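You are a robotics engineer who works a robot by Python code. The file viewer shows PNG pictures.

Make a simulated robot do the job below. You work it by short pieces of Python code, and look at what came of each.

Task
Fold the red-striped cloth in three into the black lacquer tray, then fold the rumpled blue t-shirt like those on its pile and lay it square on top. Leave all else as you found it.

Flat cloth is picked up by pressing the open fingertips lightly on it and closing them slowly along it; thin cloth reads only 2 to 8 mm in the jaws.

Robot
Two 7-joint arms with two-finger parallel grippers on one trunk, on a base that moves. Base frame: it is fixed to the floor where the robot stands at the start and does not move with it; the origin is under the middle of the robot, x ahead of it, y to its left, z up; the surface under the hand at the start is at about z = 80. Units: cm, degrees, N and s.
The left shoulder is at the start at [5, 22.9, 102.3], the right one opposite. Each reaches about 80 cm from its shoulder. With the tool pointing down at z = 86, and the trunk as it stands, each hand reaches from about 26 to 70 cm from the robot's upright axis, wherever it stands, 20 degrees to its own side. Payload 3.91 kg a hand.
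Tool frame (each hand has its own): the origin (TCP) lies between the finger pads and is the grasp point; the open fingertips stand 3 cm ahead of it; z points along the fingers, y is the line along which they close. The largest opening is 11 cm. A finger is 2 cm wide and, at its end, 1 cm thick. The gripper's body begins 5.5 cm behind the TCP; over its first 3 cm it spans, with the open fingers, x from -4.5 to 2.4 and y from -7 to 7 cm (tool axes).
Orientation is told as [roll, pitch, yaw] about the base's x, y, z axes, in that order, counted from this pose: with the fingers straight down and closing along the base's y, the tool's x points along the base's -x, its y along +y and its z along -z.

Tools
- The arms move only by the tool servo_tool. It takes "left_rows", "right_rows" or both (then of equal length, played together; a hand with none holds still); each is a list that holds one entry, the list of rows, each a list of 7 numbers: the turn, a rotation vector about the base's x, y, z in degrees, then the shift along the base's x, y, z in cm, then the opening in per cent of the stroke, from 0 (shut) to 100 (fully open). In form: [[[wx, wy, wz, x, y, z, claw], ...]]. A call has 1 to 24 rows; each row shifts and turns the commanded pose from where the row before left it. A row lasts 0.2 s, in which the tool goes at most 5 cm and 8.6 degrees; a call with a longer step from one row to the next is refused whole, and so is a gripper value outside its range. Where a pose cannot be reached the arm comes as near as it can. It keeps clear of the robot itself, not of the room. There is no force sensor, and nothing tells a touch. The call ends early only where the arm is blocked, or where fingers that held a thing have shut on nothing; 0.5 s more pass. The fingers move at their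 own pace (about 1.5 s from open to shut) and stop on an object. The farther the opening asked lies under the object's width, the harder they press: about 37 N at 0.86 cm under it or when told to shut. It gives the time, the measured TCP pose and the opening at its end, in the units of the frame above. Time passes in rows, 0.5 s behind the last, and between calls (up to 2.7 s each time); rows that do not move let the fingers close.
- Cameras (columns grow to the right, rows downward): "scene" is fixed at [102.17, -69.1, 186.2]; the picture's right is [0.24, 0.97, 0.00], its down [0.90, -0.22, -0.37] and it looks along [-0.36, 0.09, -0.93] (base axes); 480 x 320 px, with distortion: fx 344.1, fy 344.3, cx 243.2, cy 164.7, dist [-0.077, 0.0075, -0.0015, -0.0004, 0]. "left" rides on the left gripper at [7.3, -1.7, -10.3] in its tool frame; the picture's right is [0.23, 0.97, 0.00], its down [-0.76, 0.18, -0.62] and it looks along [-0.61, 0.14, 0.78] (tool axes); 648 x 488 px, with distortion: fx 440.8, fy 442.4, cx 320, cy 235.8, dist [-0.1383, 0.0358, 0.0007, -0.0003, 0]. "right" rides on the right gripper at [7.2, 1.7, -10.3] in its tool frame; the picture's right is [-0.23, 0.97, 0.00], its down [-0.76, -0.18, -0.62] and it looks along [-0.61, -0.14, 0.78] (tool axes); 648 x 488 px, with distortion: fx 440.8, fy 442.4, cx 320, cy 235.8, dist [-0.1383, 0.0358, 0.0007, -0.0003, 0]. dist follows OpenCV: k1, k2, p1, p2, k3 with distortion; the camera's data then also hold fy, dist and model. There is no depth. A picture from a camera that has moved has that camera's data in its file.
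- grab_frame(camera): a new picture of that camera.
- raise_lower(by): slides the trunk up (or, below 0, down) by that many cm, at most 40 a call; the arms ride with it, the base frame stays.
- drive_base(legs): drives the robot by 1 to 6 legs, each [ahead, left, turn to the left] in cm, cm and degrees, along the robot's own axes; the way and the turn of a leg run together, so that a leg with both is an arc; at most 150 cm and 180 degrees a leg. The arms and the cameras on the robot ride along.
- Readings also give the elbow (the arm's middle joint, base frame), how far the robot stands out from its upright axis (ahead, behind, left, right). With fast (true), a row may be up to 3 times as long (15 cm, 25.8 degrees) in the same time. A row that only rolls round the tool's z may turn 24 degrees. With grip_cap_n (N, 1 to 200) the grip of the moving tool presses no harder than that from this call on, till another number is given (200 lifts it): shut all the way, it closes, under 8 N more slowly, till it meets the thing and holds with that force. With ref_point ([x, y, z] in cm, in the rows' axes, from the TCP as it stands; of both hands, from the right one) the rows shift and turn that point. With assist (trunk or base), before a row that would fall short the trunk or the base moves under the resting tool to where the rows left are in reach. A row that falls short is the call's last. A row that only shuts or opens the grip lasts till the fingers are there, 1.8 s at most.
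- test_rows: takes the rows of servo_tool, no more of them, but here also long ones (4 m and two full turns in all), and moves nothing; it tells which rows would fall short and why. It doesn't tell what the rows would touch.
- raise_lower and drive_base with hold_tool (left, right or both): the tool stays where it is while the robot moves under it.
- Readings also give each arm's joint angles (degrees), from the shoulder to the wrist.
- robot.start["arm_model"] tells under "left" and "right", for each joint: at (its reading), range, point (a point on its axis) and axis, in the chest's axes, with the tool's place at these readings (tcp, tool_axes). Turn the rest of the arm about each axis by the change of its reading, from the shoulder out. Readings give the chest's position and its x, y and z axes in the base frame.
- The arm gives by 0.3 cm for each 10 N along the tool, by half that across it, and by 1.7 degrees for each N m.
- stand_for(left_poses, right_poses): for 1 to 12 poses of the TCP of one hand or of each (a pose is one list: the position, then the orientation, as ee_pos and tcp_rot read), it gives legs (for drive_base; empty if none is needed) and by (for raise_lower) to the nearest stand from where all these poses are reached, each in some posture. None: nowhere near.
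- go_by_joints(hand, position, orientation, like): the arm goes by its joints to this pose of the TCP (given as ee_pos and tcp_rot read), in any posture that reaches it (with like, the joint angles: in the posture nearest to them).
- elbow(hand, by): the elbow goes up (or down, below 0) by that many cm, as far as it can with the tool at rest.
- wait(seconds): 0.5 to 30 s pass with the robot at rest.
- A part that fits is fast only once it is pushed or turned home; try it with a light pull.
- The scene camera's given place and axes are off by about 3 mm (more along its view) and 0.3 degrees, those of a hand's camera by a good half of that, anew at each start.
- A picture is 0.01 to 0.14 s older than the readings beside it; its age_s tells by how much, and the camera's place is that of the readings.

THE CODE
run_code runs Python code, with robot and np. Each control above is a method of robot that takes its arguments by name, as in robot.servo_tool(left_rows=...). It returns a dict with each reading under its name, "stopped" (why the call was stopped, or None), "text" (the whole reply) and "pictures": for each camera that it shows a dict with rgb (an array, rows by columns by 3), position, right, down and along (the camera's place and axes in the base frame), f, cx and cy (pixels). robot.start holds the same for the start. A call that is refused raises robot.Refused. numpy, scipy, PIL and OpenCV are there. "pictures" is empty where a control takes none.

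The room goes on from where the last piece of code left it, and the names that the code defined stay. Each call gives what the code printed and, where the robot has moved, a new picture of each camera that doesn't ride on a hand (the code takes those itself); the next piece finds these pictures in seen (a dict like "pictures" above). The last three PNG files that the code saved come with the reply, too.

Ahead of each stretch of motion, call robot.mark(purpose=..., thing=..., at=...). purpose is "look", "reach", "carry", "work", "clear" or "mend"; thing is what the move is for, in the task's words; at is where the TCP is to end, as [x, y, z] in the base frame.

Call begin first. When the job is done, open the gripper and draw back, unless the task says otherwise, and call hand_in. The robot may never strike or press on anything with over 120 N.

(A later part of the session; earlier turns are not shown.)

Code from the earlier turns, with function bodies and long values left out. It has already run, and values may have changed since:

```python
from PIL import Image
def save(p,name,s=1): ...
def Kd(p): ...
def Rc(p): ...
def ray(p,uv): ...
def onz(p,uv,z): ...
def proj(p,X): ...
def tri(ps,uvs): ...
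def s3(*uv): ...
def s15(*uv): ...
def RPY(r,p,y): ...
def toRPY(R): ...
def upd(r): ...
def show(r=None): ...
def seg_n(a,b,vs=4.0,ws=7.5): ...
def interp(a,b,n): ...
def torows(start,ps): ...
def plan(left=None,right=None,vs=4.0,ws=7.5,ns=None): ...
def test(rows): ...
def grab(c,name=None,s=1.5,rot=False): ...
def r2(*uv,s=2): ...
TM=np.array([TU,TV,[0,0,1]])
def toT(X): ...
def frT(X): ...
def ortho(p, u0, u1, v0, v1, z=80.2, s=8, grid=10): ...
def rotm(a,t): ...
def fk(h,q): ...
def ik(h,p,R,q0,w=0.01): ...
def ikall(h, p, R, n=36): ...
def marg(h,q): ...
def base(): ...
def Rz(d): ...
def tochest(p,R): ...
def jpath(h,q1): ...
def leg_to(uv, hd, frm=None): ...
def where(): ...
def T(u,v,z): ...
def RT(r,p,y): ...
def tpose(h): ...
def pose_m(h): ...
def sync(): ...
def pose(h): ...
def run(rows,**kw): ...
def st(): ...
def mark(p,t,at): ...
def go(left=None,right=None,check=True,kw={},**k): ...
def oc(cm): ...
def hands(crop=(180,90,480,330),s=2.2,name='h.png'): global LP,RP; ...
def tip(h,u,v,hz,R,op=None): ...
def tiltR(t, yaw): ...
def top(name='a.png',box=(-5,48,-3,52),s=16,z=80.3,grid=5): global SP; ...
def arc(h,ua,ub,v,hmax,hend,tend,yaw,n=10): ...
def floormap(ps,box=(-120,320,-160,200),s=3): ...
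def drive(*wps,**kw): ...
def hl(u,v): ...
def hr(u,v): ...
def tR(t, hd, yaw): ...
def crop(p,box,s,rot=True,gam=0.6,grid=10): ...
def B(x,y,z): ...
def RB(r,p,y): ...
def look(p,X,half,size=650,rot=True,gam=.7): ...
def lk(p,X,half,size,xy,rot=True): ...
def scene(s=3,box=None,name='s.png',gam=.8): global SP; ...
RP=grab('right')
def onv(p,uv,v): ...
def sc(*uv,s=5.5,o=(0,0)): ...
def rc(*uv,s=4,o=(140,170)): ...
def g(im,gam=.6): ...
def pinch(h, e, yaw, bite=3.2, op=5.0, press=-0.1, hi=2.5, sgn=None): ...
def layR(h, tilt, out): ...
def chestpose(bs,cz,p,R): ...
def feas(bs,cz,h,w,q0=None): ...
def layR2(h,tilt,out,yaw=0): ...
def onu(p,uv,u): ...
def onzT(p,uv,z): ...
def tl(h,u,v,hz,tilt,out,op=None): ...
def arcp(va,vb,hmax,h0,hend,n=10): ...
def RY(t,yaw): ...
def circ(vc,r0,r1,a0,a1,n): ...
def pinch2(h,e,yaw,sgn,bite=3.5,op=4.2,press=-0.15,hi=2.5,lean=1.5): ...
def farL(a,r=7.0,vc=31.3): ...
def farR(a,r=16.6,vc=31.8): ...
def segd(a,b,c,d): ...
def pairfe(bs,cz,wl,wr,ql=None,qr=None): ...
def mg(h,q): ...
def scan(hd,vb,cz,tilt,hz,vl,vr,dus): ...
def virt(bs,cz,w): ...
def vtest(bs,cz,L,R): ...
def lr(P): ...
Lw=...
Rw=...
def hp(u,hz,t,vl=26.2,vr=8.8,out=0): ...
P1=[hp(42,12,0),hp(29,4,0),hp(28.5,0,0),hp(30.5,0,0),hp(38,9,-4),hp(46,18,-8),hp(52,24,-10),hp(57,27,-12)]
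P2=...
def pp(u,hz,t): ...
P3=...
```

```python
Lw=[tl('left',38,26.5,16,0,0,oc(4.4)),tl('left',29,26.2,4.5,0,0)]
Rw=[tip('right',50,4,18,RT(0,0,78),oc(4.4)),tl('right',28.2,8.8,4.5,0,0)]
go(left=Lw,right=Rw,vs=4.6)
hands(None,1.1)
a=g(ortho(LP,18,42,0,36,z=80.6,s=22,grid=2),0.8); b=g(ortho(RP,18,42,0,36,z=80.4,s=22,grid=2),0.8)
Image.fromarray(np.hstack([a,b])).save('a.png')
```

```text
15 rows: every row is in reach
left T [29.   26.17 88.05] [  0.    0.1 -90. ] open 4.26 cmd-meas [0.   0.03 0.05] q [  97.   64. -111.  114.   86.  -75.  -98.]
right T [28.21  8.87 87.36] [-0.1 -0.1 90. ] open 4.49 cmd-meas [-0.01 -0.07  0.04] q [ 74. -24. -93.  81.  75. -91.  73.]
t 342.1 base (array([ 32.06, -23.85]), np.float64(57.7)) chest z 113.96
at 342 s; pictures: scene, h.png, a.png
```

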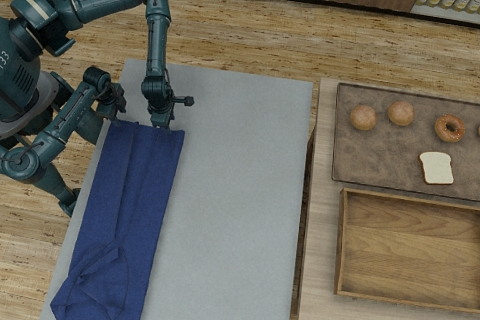

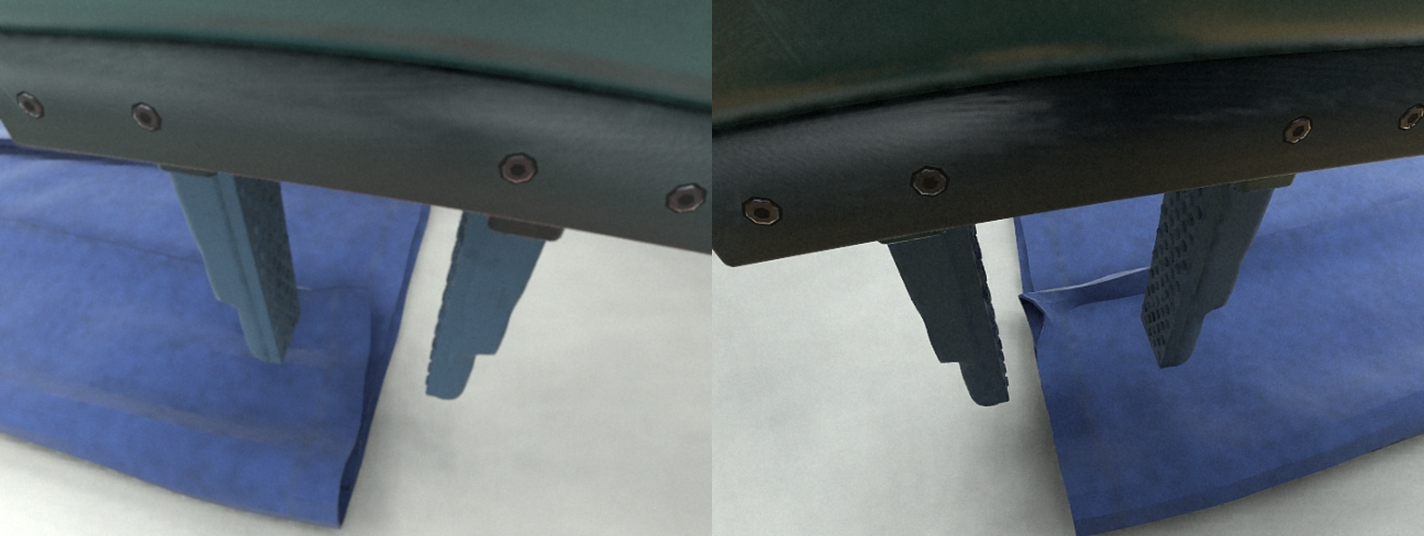

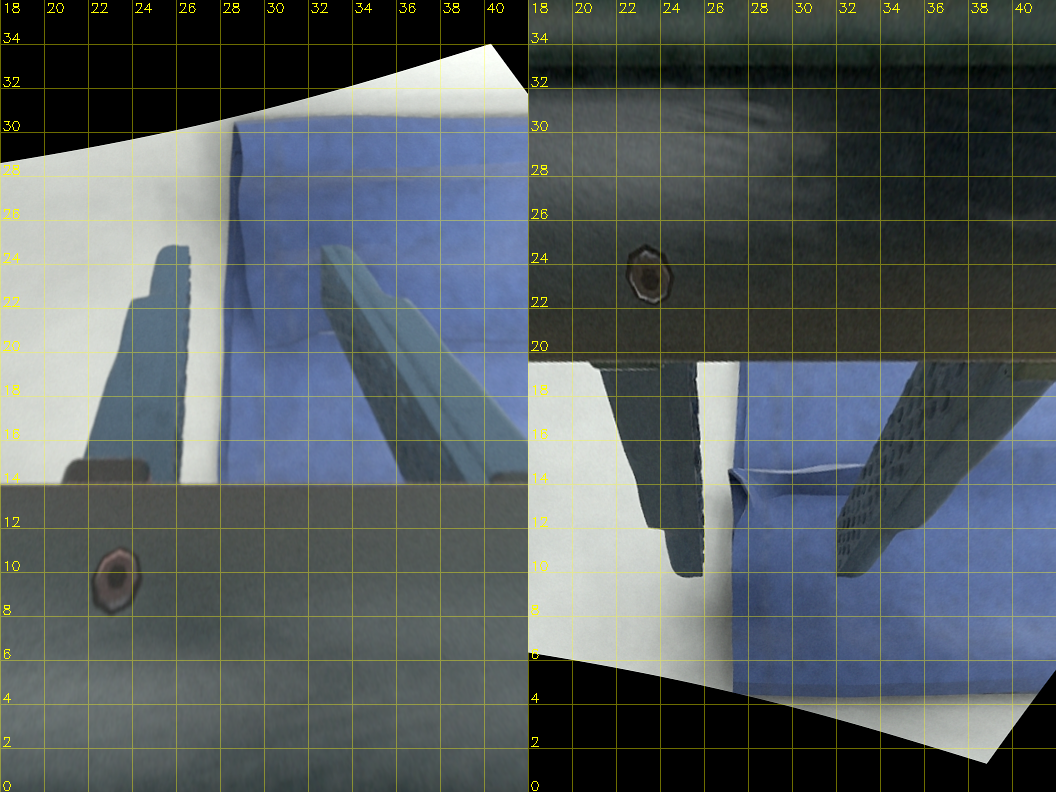

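```python
l=pinch2('left',(28.35,26.0),-90,-1,bite=3.6,op=4.4,press=-0.05,lean=2.5)
r_=pinch2('right',(27.3,8.9),90,1,bite=3.4,op=4.4,press=-0.05,lean=2.5)
print([np.round(toT(w[0]),2) for w in l],[np.round(toT(w[0]),2) for w in r_])
go(left=l[1:3],right=r_[1:3],vs=2.0,ns=[2,2])
hands((150,170,500,488),2)
```

```text
[array([29.62, 26.  , 86.1 ]), array([29.62, 26.  , 84.2 ]), array([29.62, 26.  , 83.55]), array([31.67, 26.  , 83.55])] [array([28.37,  8.9 , 85.4 ]), array([28.37,  8.9 , 83.5 ]), array([28.37,  8.9 , 82.85]), array([30.42,  8.9 , 82.85])]
4 rows: right hand would fall short: row 1, 2 (row 1: the arm would meet the robot's body; short by 0.5 cm and 0.0 degrees; no clear posture reaches the last pose from here; it does with the base 0.0 cm ahead and 10.0 to the left; it does with the tool turned by [-6.0, 14.0, 0.0] degrees about the base axes; with assist the robot looks for a place from which the rows are in reach)
Traceback (most recent call last):
  File "code102", line 4, in <module>
    go(left=l[1:3],right=r_[1:3],vs=2.0,ns=[2,2])
    ~~^^^^^^^^^^^^^^^^^^^^^^^^^^^^^^^^^^^^^^^^^^^
  File "code13", line 32, in go
    if 'every row' not in t['text']: raise Exception('not reachable')
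                                     ^^^^^^^^^^^^^^^^^^^^^^^^^^^^^^^^
Exception: not reachable
at 342 s; pictures: scene
```

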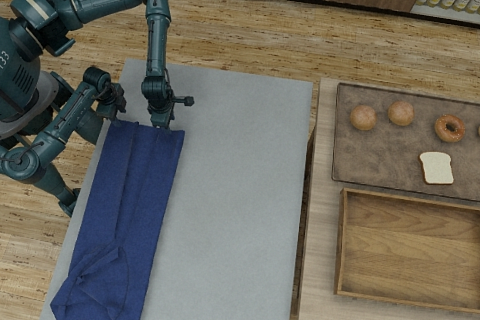

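```python
def leanw(w,h,out):
    tp=w[0]+3*w[1][:,2]; s=1 if h=='left' else -1
    R=TM.T@rotm([1,0,0],np.radians(s*out))@TM@w[1]
    return (tp-3*R[:,2],R,w[2])
for out in (-6,-3,3,6):
    print(out); test(plan(right=[leanw(w,'right',out) for w in r_[1:]],vs=2))
for v in (8,10,11):
    print('v',v); test(plan(right=pinch2('right',(27.3,v),90,1,bite=3.4,op=4.4,press=-0.05,lean=2.5)[1:],vs=2))
print('lean0'); test(plan(right=pinch2('right',(27.3,9.2),90,1,bite=3.6,op=4.2,press=-0.1,lean=0.5)[1:],vs=2))
```

```text
-6
5 rows: every row is in reach
-3
5 rows: every row is in reach
3
5 rows: right hand would fall short: row 1, 2 (row 1: joint 2 at its end (1 is at the shoulder); short by 1.3 cm and 1.0 degrees; another posture of the arm reaches the last pose; with assist the robot looks for a place from which the rows are in reach)
6
5 rows: right hand would fall short: row 1, 2 (row 1: joint 2 at its end (1 is at the shoulder); short by 1.6 cm and 3.0 degrees; another posture of the arm reaches the last pose; with assist the robot looks for a place from which the rows are in reach)
v 8
5 rows: right hand would fall short: row 2 (row 2: the arm would meet the robot's body; short by 0.4 cm and 0.0 degrees; another posture of the arm reaches the last pose; with assist the robot looks for a place from which the rows are in reach)
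v 10
6 rows: right hand would fall short: row 1, 2, 3 (row 1: joint 2 at its end (1 is at the shoulder); short by 0.7 cm and 0.0 degrees; another posture of the arm reaches the last pose; with assist the robot looks for a place from which the rows are in reach)
v 11
6 rows: right hand would fall short: row 1, 2, 3 (row 1: joint 2 at its end (1 is at the shoulder); short by 1.0 cm and 1.0 degrees; another posture of the arm reaches the last pose; with assist the robot looks for a place from which the rows are in reach)
lean0
4 rows: every row is in reach
at 342 s; pictures: scene
```

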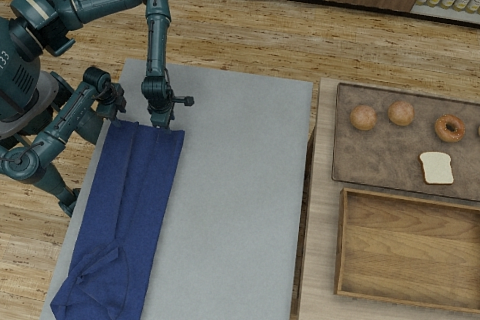

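```python
r_=[leanw(w,'right',-3) for w in pinch2('right',(27.3,8.9),90,1,bite=3.5,op=4.4,press=-0.05,lean=2.0)]
go(left=l[1:3],right=r_[1:3],vs=2.0,ns=[2,2])
hands((150,170,500,488),2)
```

```text
4 rows: every row is in reach
left T [29.68 26.05 83.67] [  2.5   0.2 -90. ] open 4.23 cmd-meas [-0.06 -0.05 -0.12] q [  90.   63. -112.  111.   82.  -67.  -98.]
right T [28.42  8.72 83.11] [-1.9 -3.1 90.1] open 4.49 cmd-meas [ 0.07  0.02 -0.27] q [ 71. -24. -99.  81.  69. -87.  74.]
t 343.2 base (array([ 32.06, -23.85]), np.float64(57.7)) chest z 113.98
at 343 s; pictures: scene, h.png
```

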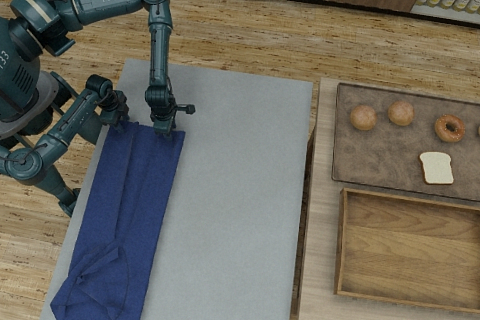

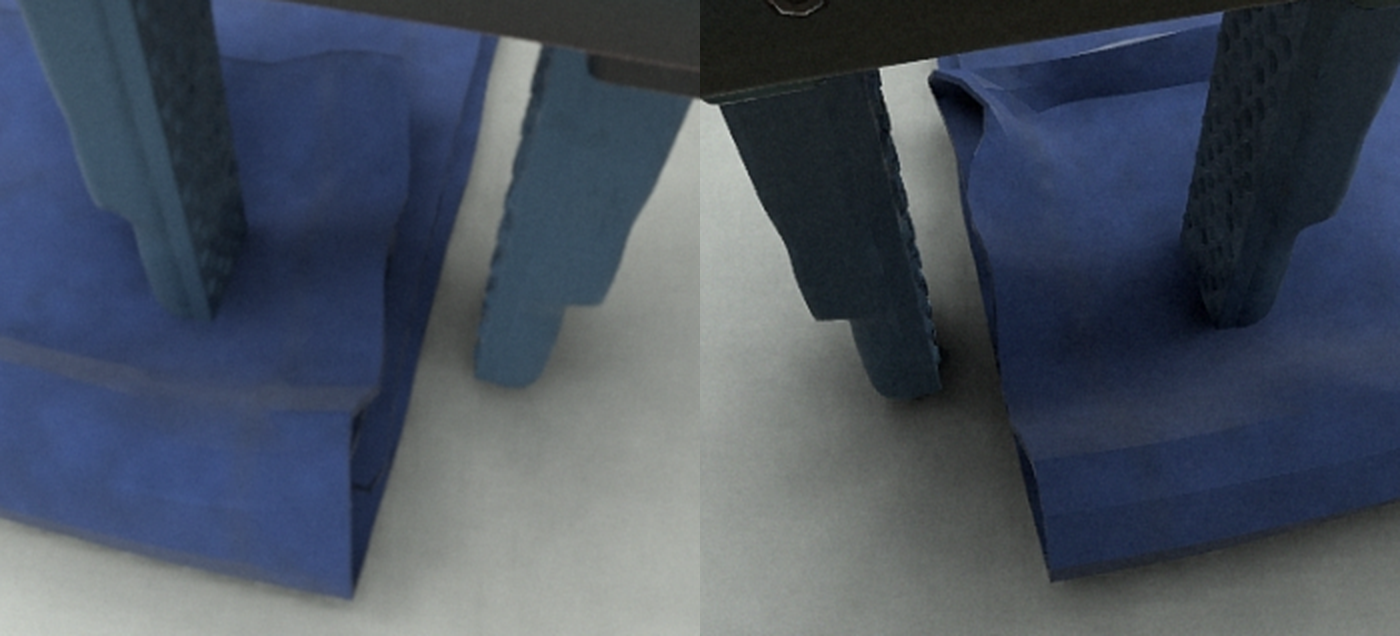

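```python
l=pinch2('left',(28.35,26.0),-90,-1,bite=3.6,op=4.4,press=-0.15,lean=3.5)
go(left=[l[2],l[3]],right=[r_[2],r_[3]],ns=[1,8],check=False)
hands((150,170,500,488),2)
```

```text
left T [31.62 25.99 83.71] [  3.7   0.4 -90.2] open 0.7 cmd-meas [-0.    0.01 -0.27] q [  90.   60. -111.  110.   82.  -66.  -96.]
right T [30.28  8.73 83.16] [-1.8 -3.3 90.2] open 0.67 cmd-meas [ 0.26  0.02 -0.32] q [ 71. -20. -99.  84.  69. -87.  74.]
t 345.4 base (array([ 32.05, -23.86]), np.float64(57.7)) chest z 113.96
at 345 s; pictures: scene, h.png
```

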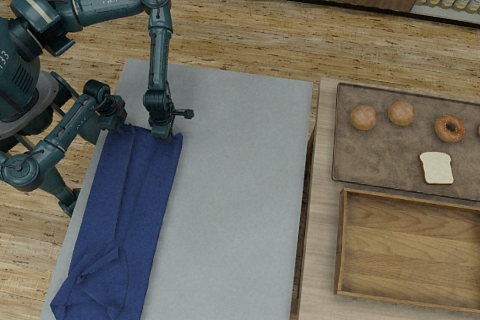

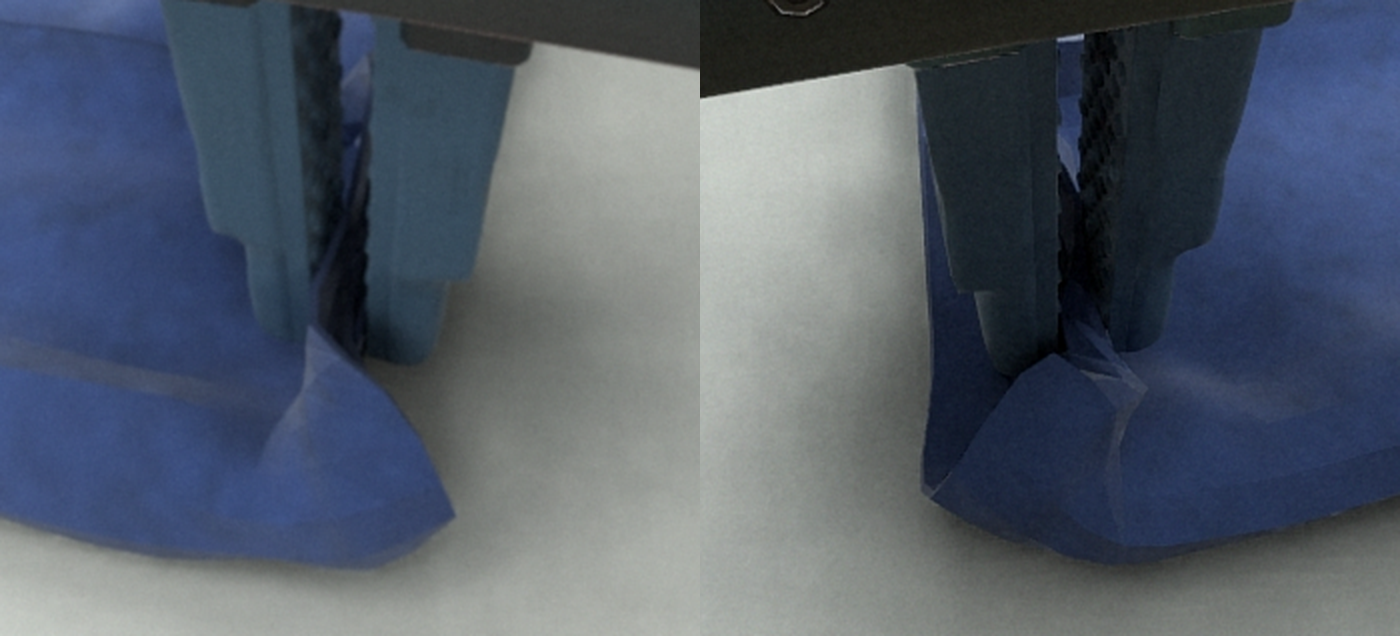

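```python
im=Image.fromarray(g(RP['rgb'],0.55)).rotate(180).crop((170,170,430,488)); im=im.resize((im.width*3,im.height*3),Image.LANCZOS)
im2=Image.fromarray(g(LP['rgb'],0.55)).rotate(180).crop((220,170,480,488)); im2=im2.resize((im2.width*3,im2.height*3),Image.LANCZOS)
Image.fromarray(np.hstack([np.array(im2),np.array(im)])).save('h.png')
a=g(ortho(LP,20,40,0,36,z=80.6,s=22,grid=2),0.6); b=g(ortho(RP,20,40,0,36,z=80.2,s=22,grid=2),0.6)
Image.fromarray(np.hstack([a,b])).save('a.png')
top('b.png',(15,50,-5,40),22)
```

```text
at 345 s; pictures: h.png, a.png, b.png
```

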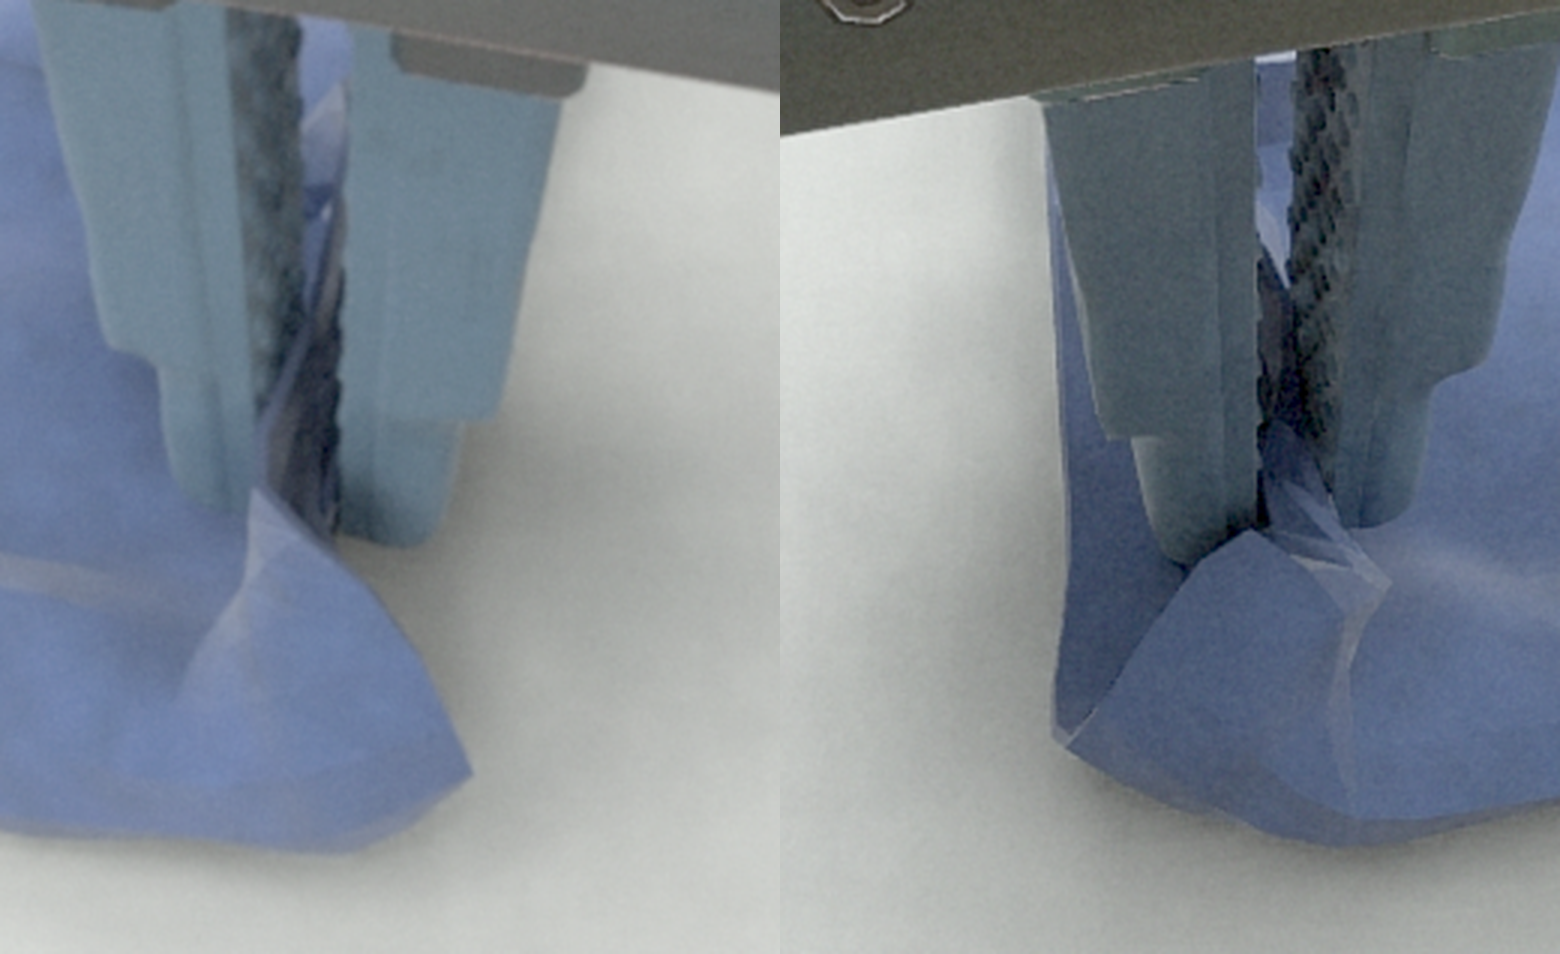

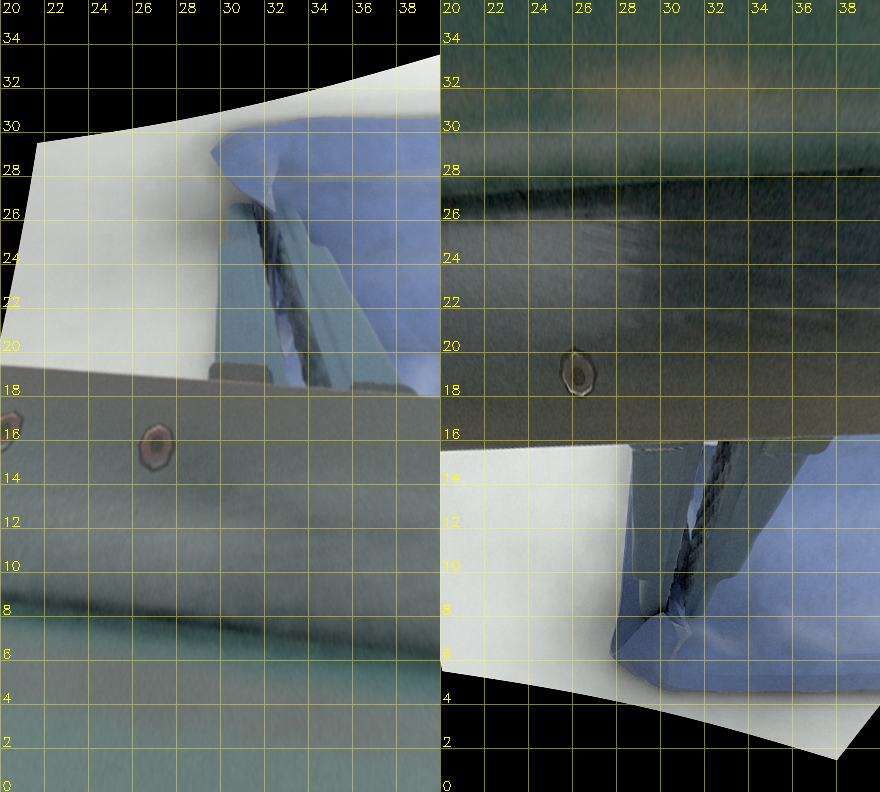

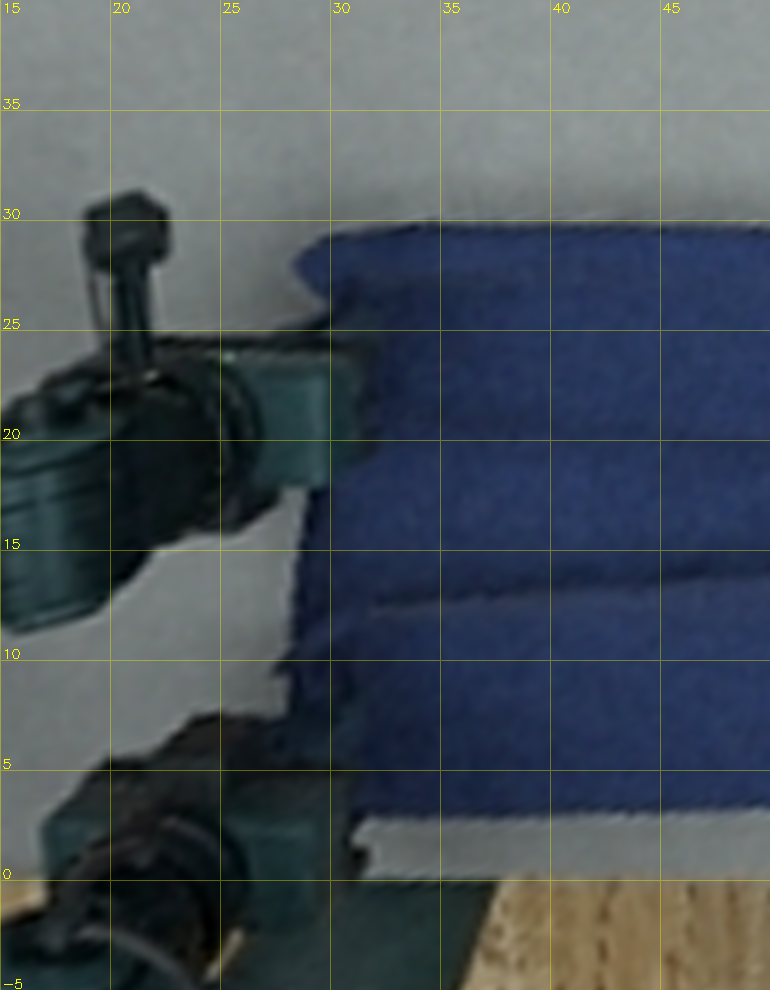

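```python
def hf(s,hz,t,sp=0): return tl('left',31.7+s,26.0+sp,hz,t,0),tl('right',30.4+s,8.9-sp,hz,t,0)
mark('work','fold the hem of the blue t-shirt up to the shoulders',tl('right',91.5,8.9,2.5,-20,0)[0])
L,R_=lr([hf(1.0,2.2,0),hf(7.5,9.5,-4,0.3)])
go(left=L,right=R_,vs=2.5)
hands(None,1.1)
top('b.png',(15,70,-5,40),16)
```

```text
6 rows: every row is in reach
left T [39.46 26.22 93.05] [ -3.7   0.  -90.2] open 0.41 cmd-meas [-0.06  0.08  0.04] q [  99.   43. -106.  100.   95.  -83.  -92.]
right T [38.13  8.69 92.32] [ 3.9 -0.1 89.9] open 0.32 cmd-meas [-0.02 -0.09  0.07] q [ 78.  -5. -85.  98.  80. -94.  69.]
t 347.6 base (array([ 32.06, -23.85]), np.float64(57.7)) chest z 113.95
at 348 s; pictures: scene, h.png, b.png
```

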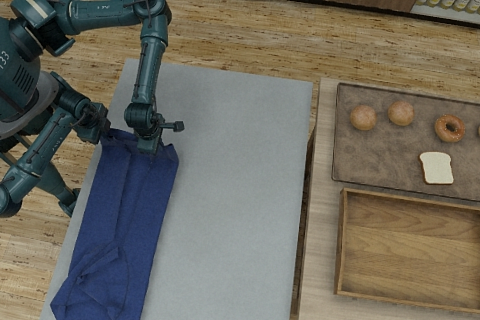

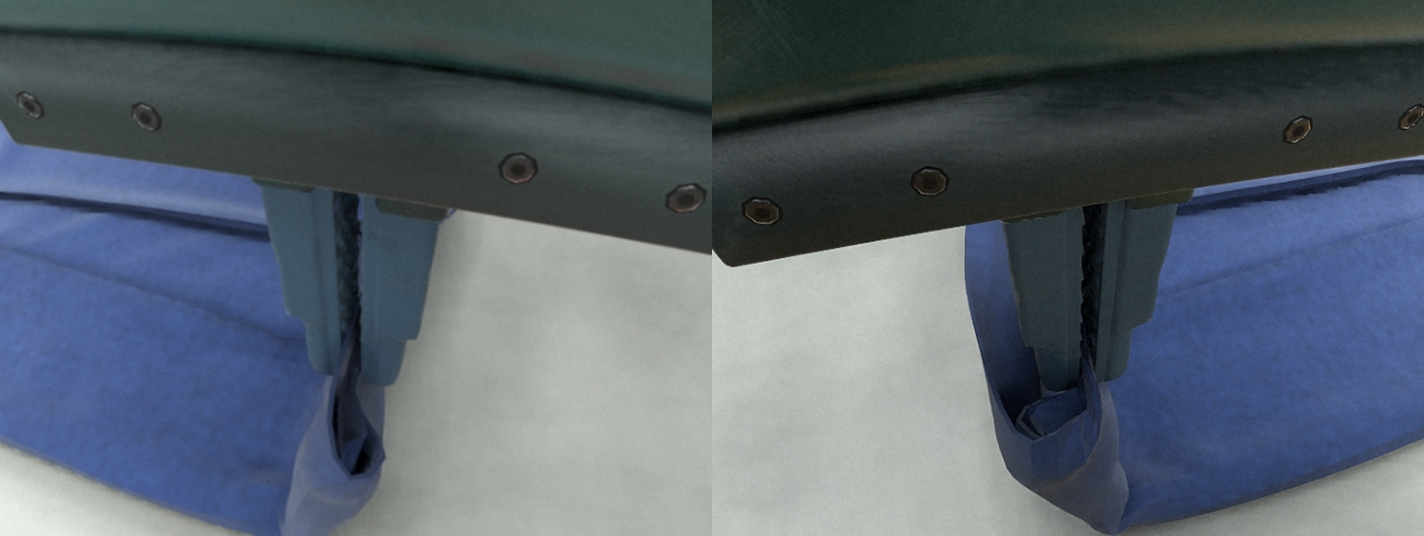

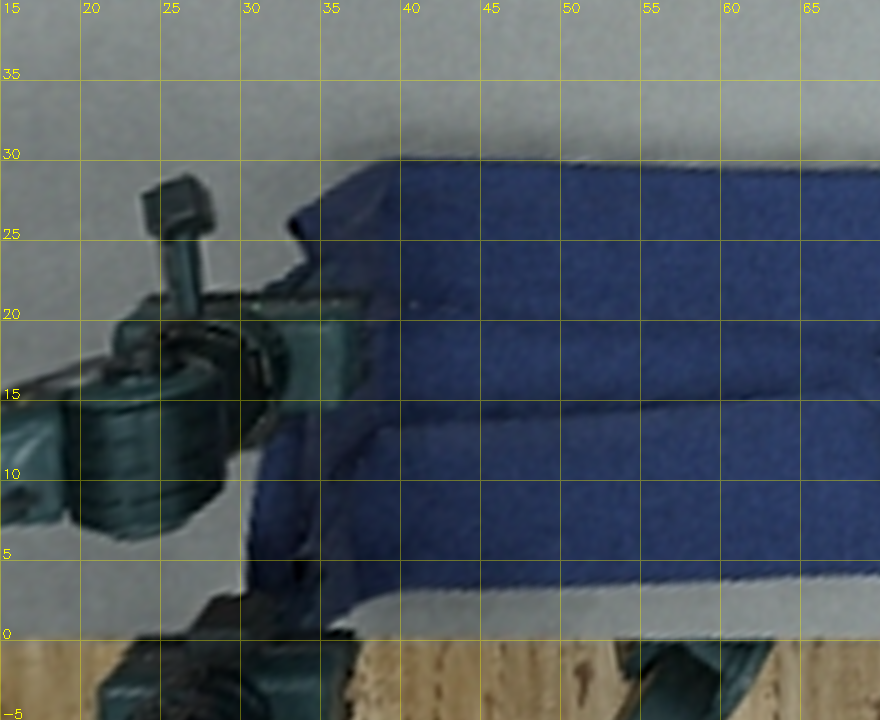

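```python
L,R_=lr([hf(15.5,18,-8,0.4),hf(21.5,23.5,-10,0.4),hf(27,26.5,-12,0.4)])
go(left=L,right=R_,vs=3.2)
P2=[hf(37,22,-12,.4),hf(31,26,-12,.4),hf(27,26.5,-12,.4),hf(36,26.5,-14,.4),hf(46,21,-17,.4),hf(55,12,-20,.3),hf(60,3.5,-20),hp(95,3,0),hp(95,0,0)]
for bs in ((63,-23.5,56),(64.5,-23.5,56),(64,-23,58)): vtest(bs,114,*lr(P2))
```

```text
9 rows: every row is in reach
left T [ 59.43  26.33 109.94] [-11.9   0.1 -90.2] open 0.41 cmd-meas [-0.1   0.07  0.09] q [ 108.  -10. -102.   25.  106. -111. -114.]
right T [ 58.04   8.54 109.3 ] [12.2 -0.1 90.2] open 0.29 cmd-meas [-0.01 -0.04  0.03] q [  98.   26.  -74.   97.  109. -100.   43.]
t 350.1 base (array([ 32.06, -23.85]), np.float64(57.7)) chest z 113.88
(63, -23.5, 56) 114 9 left hand would fall short: row 7 (row 7: the arm is stretched; short by 2.4 cm and 0.0 degrees; another posture of the arm reaches the last pose; with assist the robot looks for a place from which the rows are in reach)
(64.5, -23.5, 56) 114 9 every row is in reach
(64, -23, 58) 114 9 left hand would fall short: row 7 (row 7: joint 2 at its end (1 is at the shoulder); short by 1.8 cm and 0.0 degrees; another posture of the arm reaches the last pose; with assist the robot looks for a place from which the rows are in reach)
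at 350 s; pictures: scene
```

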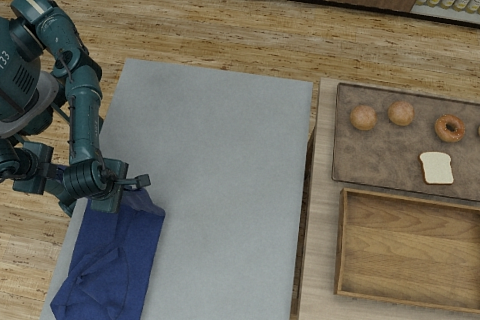

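```python
drive((65,-23.2,56),hold_tool='both'); st()
hands(None,1.1)
top('b.png',(35,100,-5,40),16)
```

```text
[[18.6, -27.2, -1.7]] stopped None dt 8.4 (array([ 65.17, -23.7 ]), np.float64(55.9))
left T [ 59.4   26.36 109.96] [-11.9   0.1 -90.4] open 0.41 cmd-meas [0. 0. 0.] q [ 120.   63.  -99.  109.  107. -114.  -99.]
right T [ 58.04   8.64 109.23] [11.9 -0.2 89.9] open 0.29 cmd-meas [0. 0. 0.] q [109. -24. -78.  79. 110. -86.  72.]
t 358.5 base (array([ 65.17, -23.7 ]), np.float64(55.9)) chest z 113.9
at 359 s; pictures: scene, h.png, b.png
```

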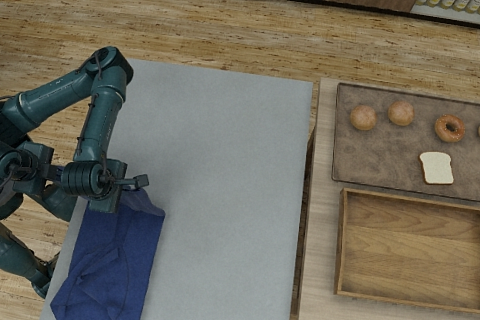

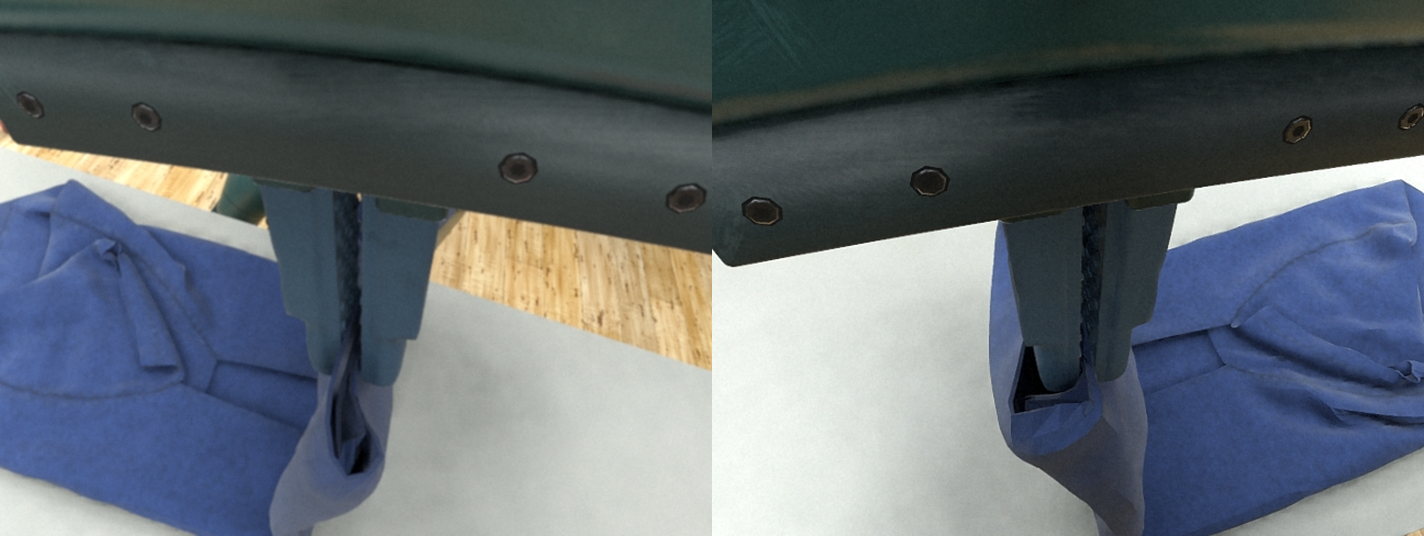

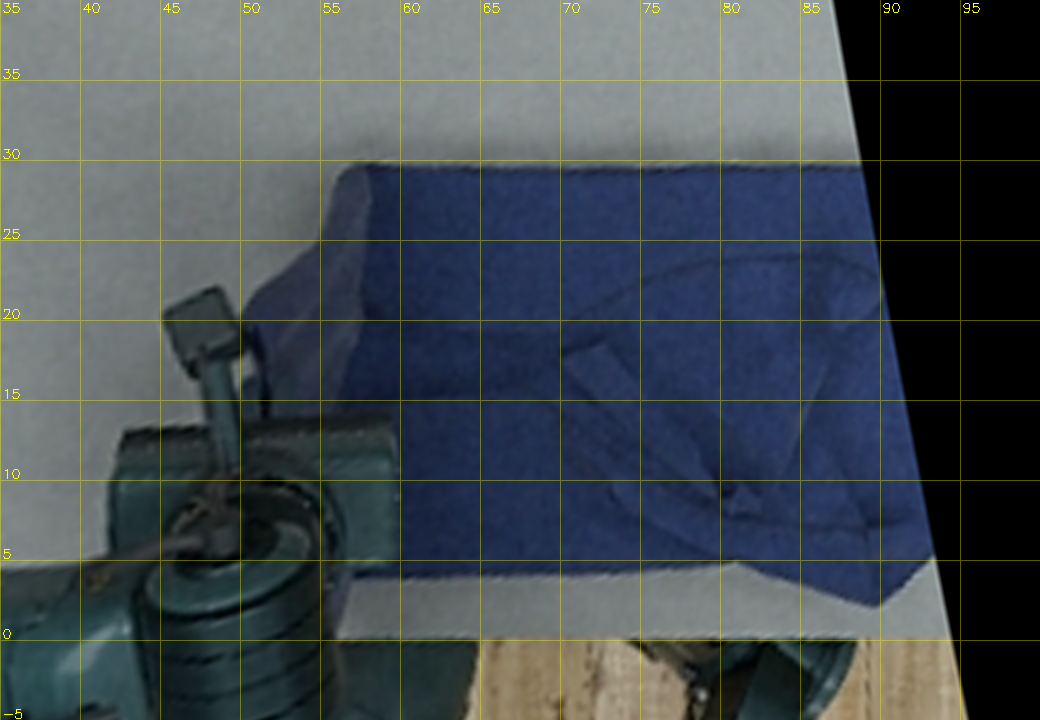

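```python
def hq(u,hz,t,sp=0.4,d=0): return tl('left',u+d,26.0+sp,hz,t,0),tl('right',u-d,8.9-sp,hz,t,0)
L,R_=lr([hq(66,27.5,-14,d=.5),hq(74,25.3,-16,d=.3),hq(81,20.5,-18,d=.2),hq(86,14.5,-19),hq(88.7,9,-20)])
test(plan(left=L+[hq(91,3.5,-20)[0]],right=R_+[hq(91,3.5,-20)[1]],vs=3.2))
go(left=L,right=R_,vs=3.2)
hands(None,1.1)
top('b.png',(45,100,-5,40),16)
a=g(ortho(LP,75,108,0,36,z=81.2,s=20,grid=2),0.8); b=g(ortho(RP,75,108,0,36,z=80.8,s=20,grid=2),0.8)
Image.fromarray(np.hstack([a,b])).save('a.png')
```

```text
16 rows: every row is in reach
14 rows: every row is in reach
left T [89.78 26.31 92.46] [-19.8   0.2 -90. ] open 0.41 cmd-meas [-0.06  0.09 -0.04] q [  97.   -1. -116.   47.  109.  -96. -102.]
right T [89.73  8.52 91.82] [19.9  0.3 90.1] open 0.29 cmd-meas [-0.   -0.02 -0.1 ] q [ 81.  28. -87. 101.  98. -78.  37.]
t 363.3 base (array([ 65.18, -23.71]), np.float64(55.9)) chest z 113.88
at 364 s; pictures: scene, h.png, b.png, a.png
```

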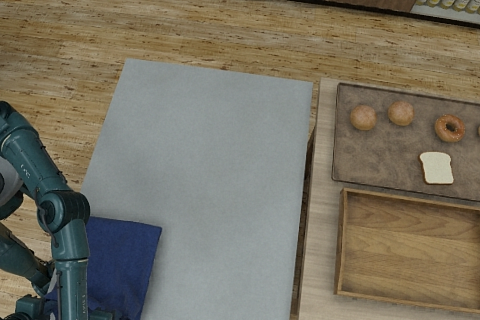

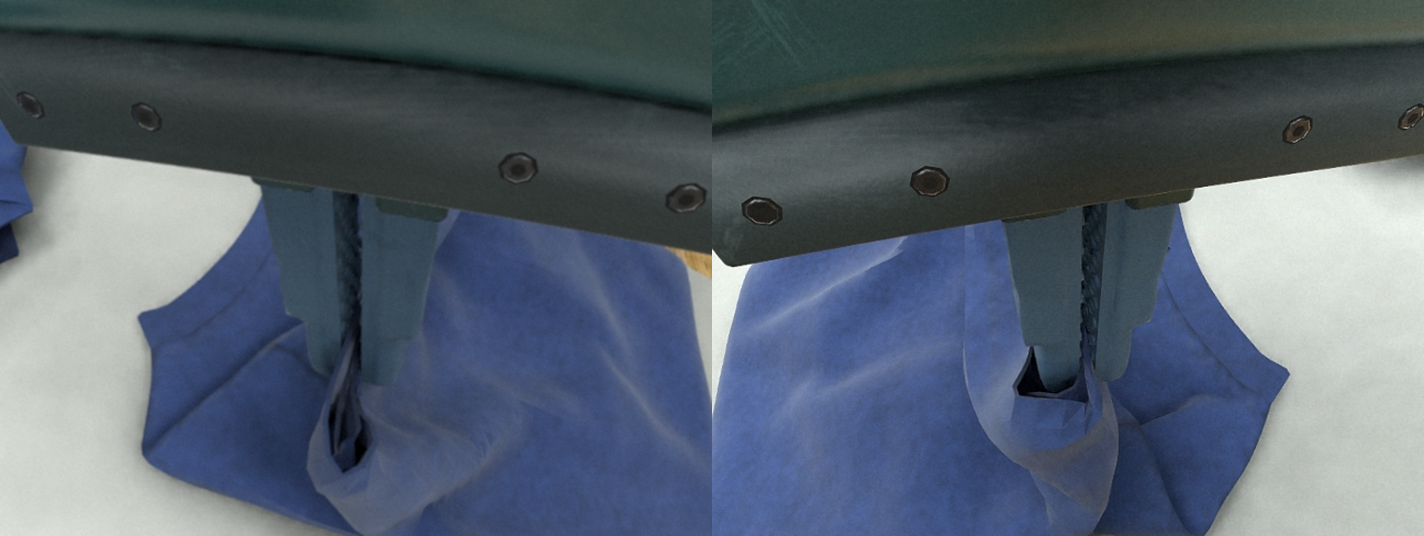

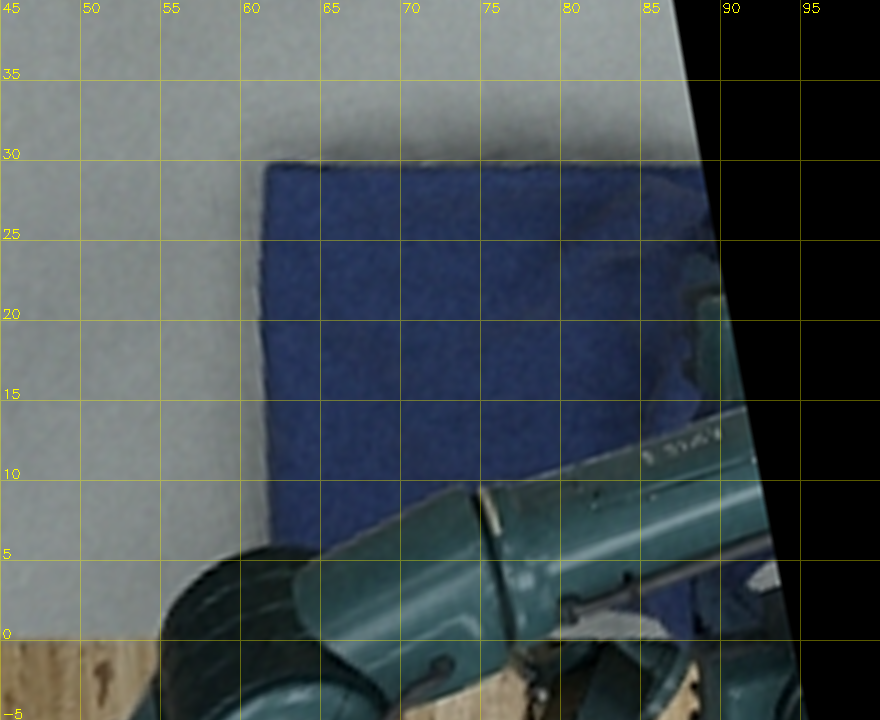

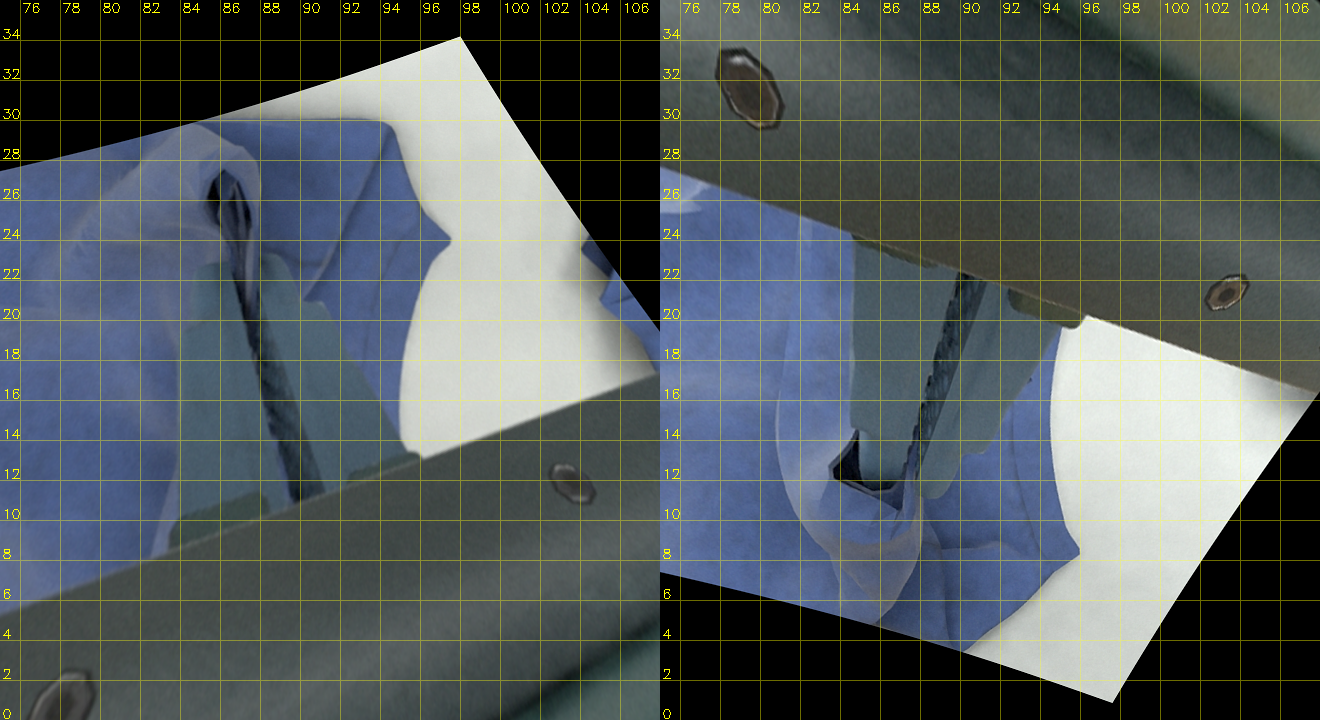

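```python
L,R_=lr([hq(90.8,5.5,-17),hq(91.8,3.0,-15,d=.2)])
go(left=L,right=R_,vs=1.8)
hands(None,1.1)
top('b.png',(45,100,-5,40),16)
a=g(ortho(LP,75,108,0,36,z=81.8,s=20,grid=2),0.8); b=g(ortho(RP,75,108,0,36,z=81.4,s=20,grid=2),0.8)
Image.fromarray(np.hstack([a,b])).save('a.png')
```

```text
5 rows: every row is in reach
left T [92.8  26.35 86.46] [-15.2   0.  -89.9] open 0.41 cmd-meas [-0.02  0.05  0.04] q [  88.   -7. -115.   34.  106.  -89. -106.]
right T [92.37  8.5  85.9 ] [15.4  0.  90.1] open 0.29 cmd-meas [ 0.01  0.   -0.1 ] q [ 77.  29. -91.  98.  91. -76.  33.]
t 365.6 base (array([ 65.18, -23.71]), np.float64(55.9)) chest z 113.88
at 366 s; pictures: scene, h.png, b.png, a.png
```

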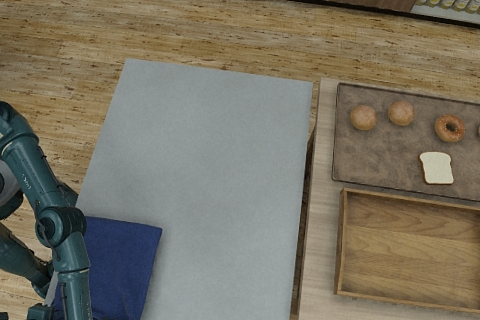

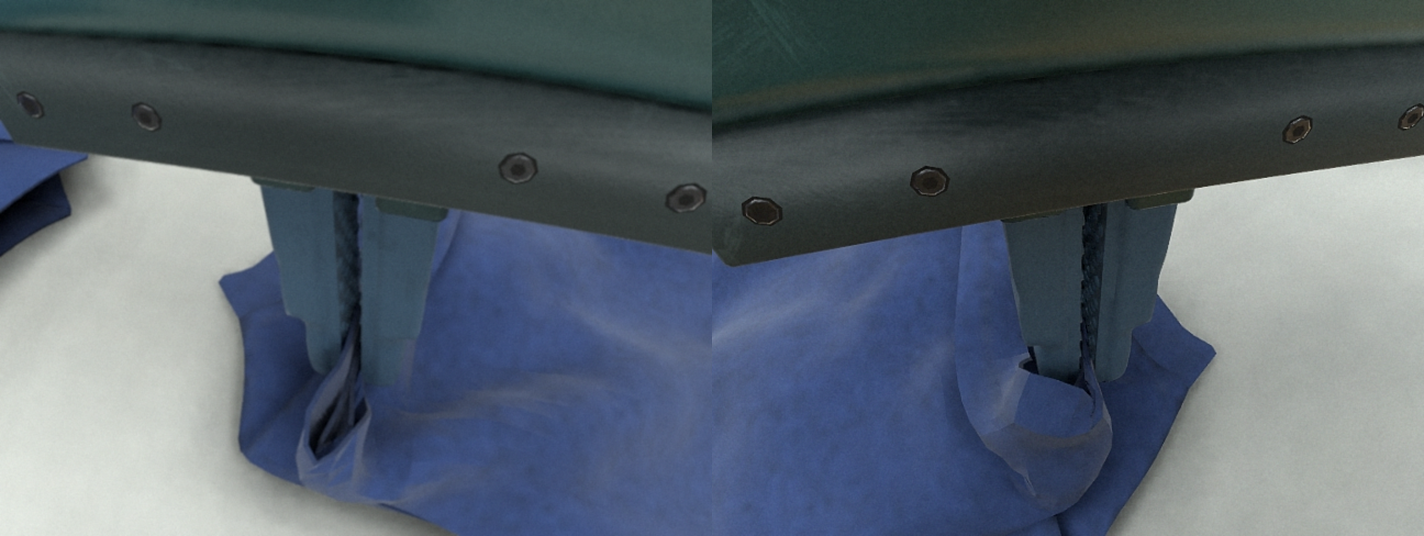

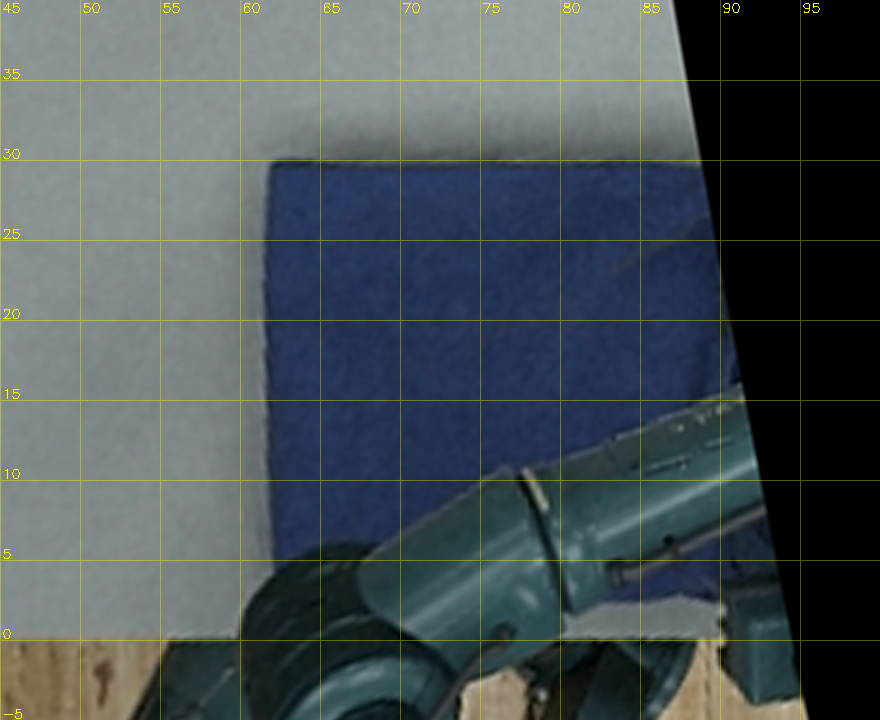

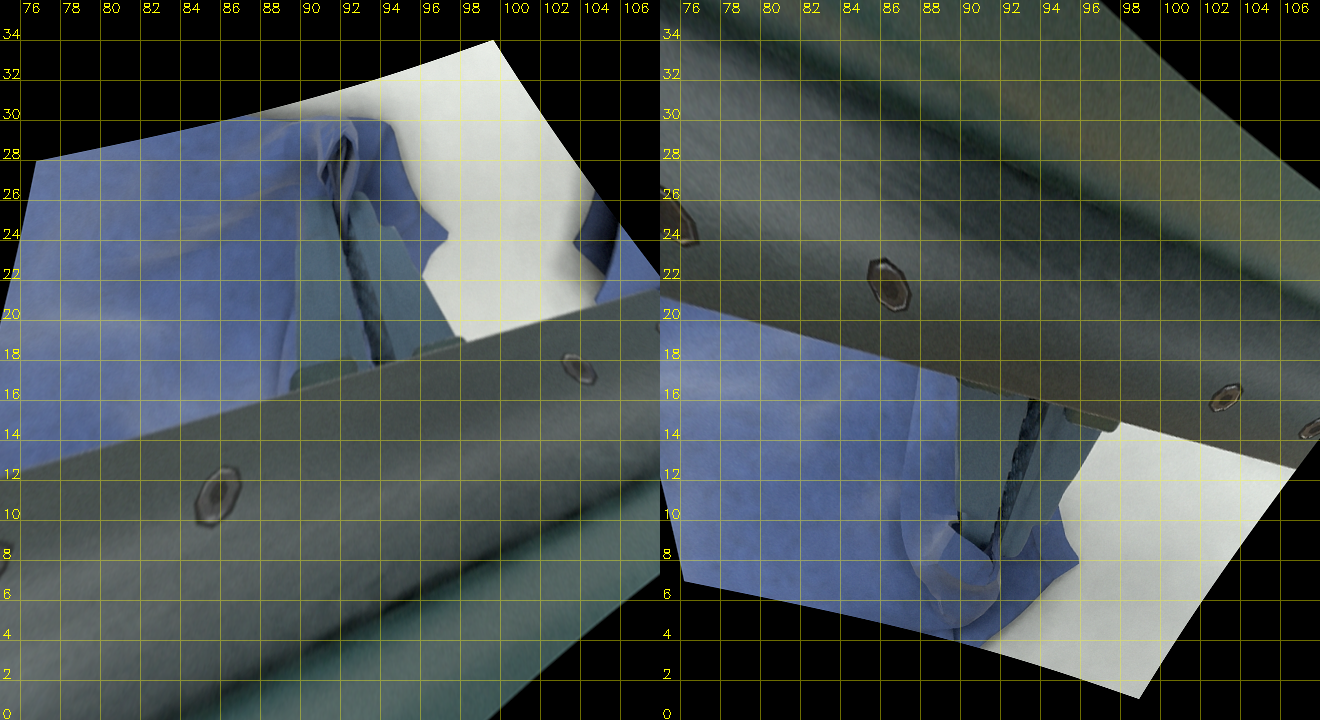

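```python
def wo(P,op): return tuple((w[0],w[1],op) for w in P)
L,R_=lr([wo(hq(92.7,2.9,-13,d=.2),oc(2.4)),hq(96.0,2.3,-4,d=.2),wo(hq(96.5,7,0,d=.2),oc(3.0))])
go(left=L,right=R_,vs=[1,1.1,2.5],ns=[3,0,0])
hands(None,1.1)
a=g(ortho(LP,75,108,0,36,z=81.8,s=20,grid=2),0.8); b=g(ortho(RP,75,108,0,36,z=81.4,s=20,grid=2),0.8)
Image.fromarray(np.hstack([a,b])).save('a.png')
```

```text
8 rows: every row is in reach
left T [96.75 26.34 90.61] [  0.    0.1 -90.1] open 2.99 cmd-meas [-0.05  0.06 -0.01] q [  94.   -2. -111.   44.  108.  -78. -103.]
right T [96.36  8.49 89.97] [ 0.1 -0.1 89.9] open 3.02 cmd-meas [-0.06  0.01 -0.07] q [ 86.  29. -94. 101.  86. -84.  39.]
t 368.1 base (array([ 65.18, -23.71]), np.float64(55.9)) chest z 113.89
at 368 s; pictures: scene, h.png, a.png
```

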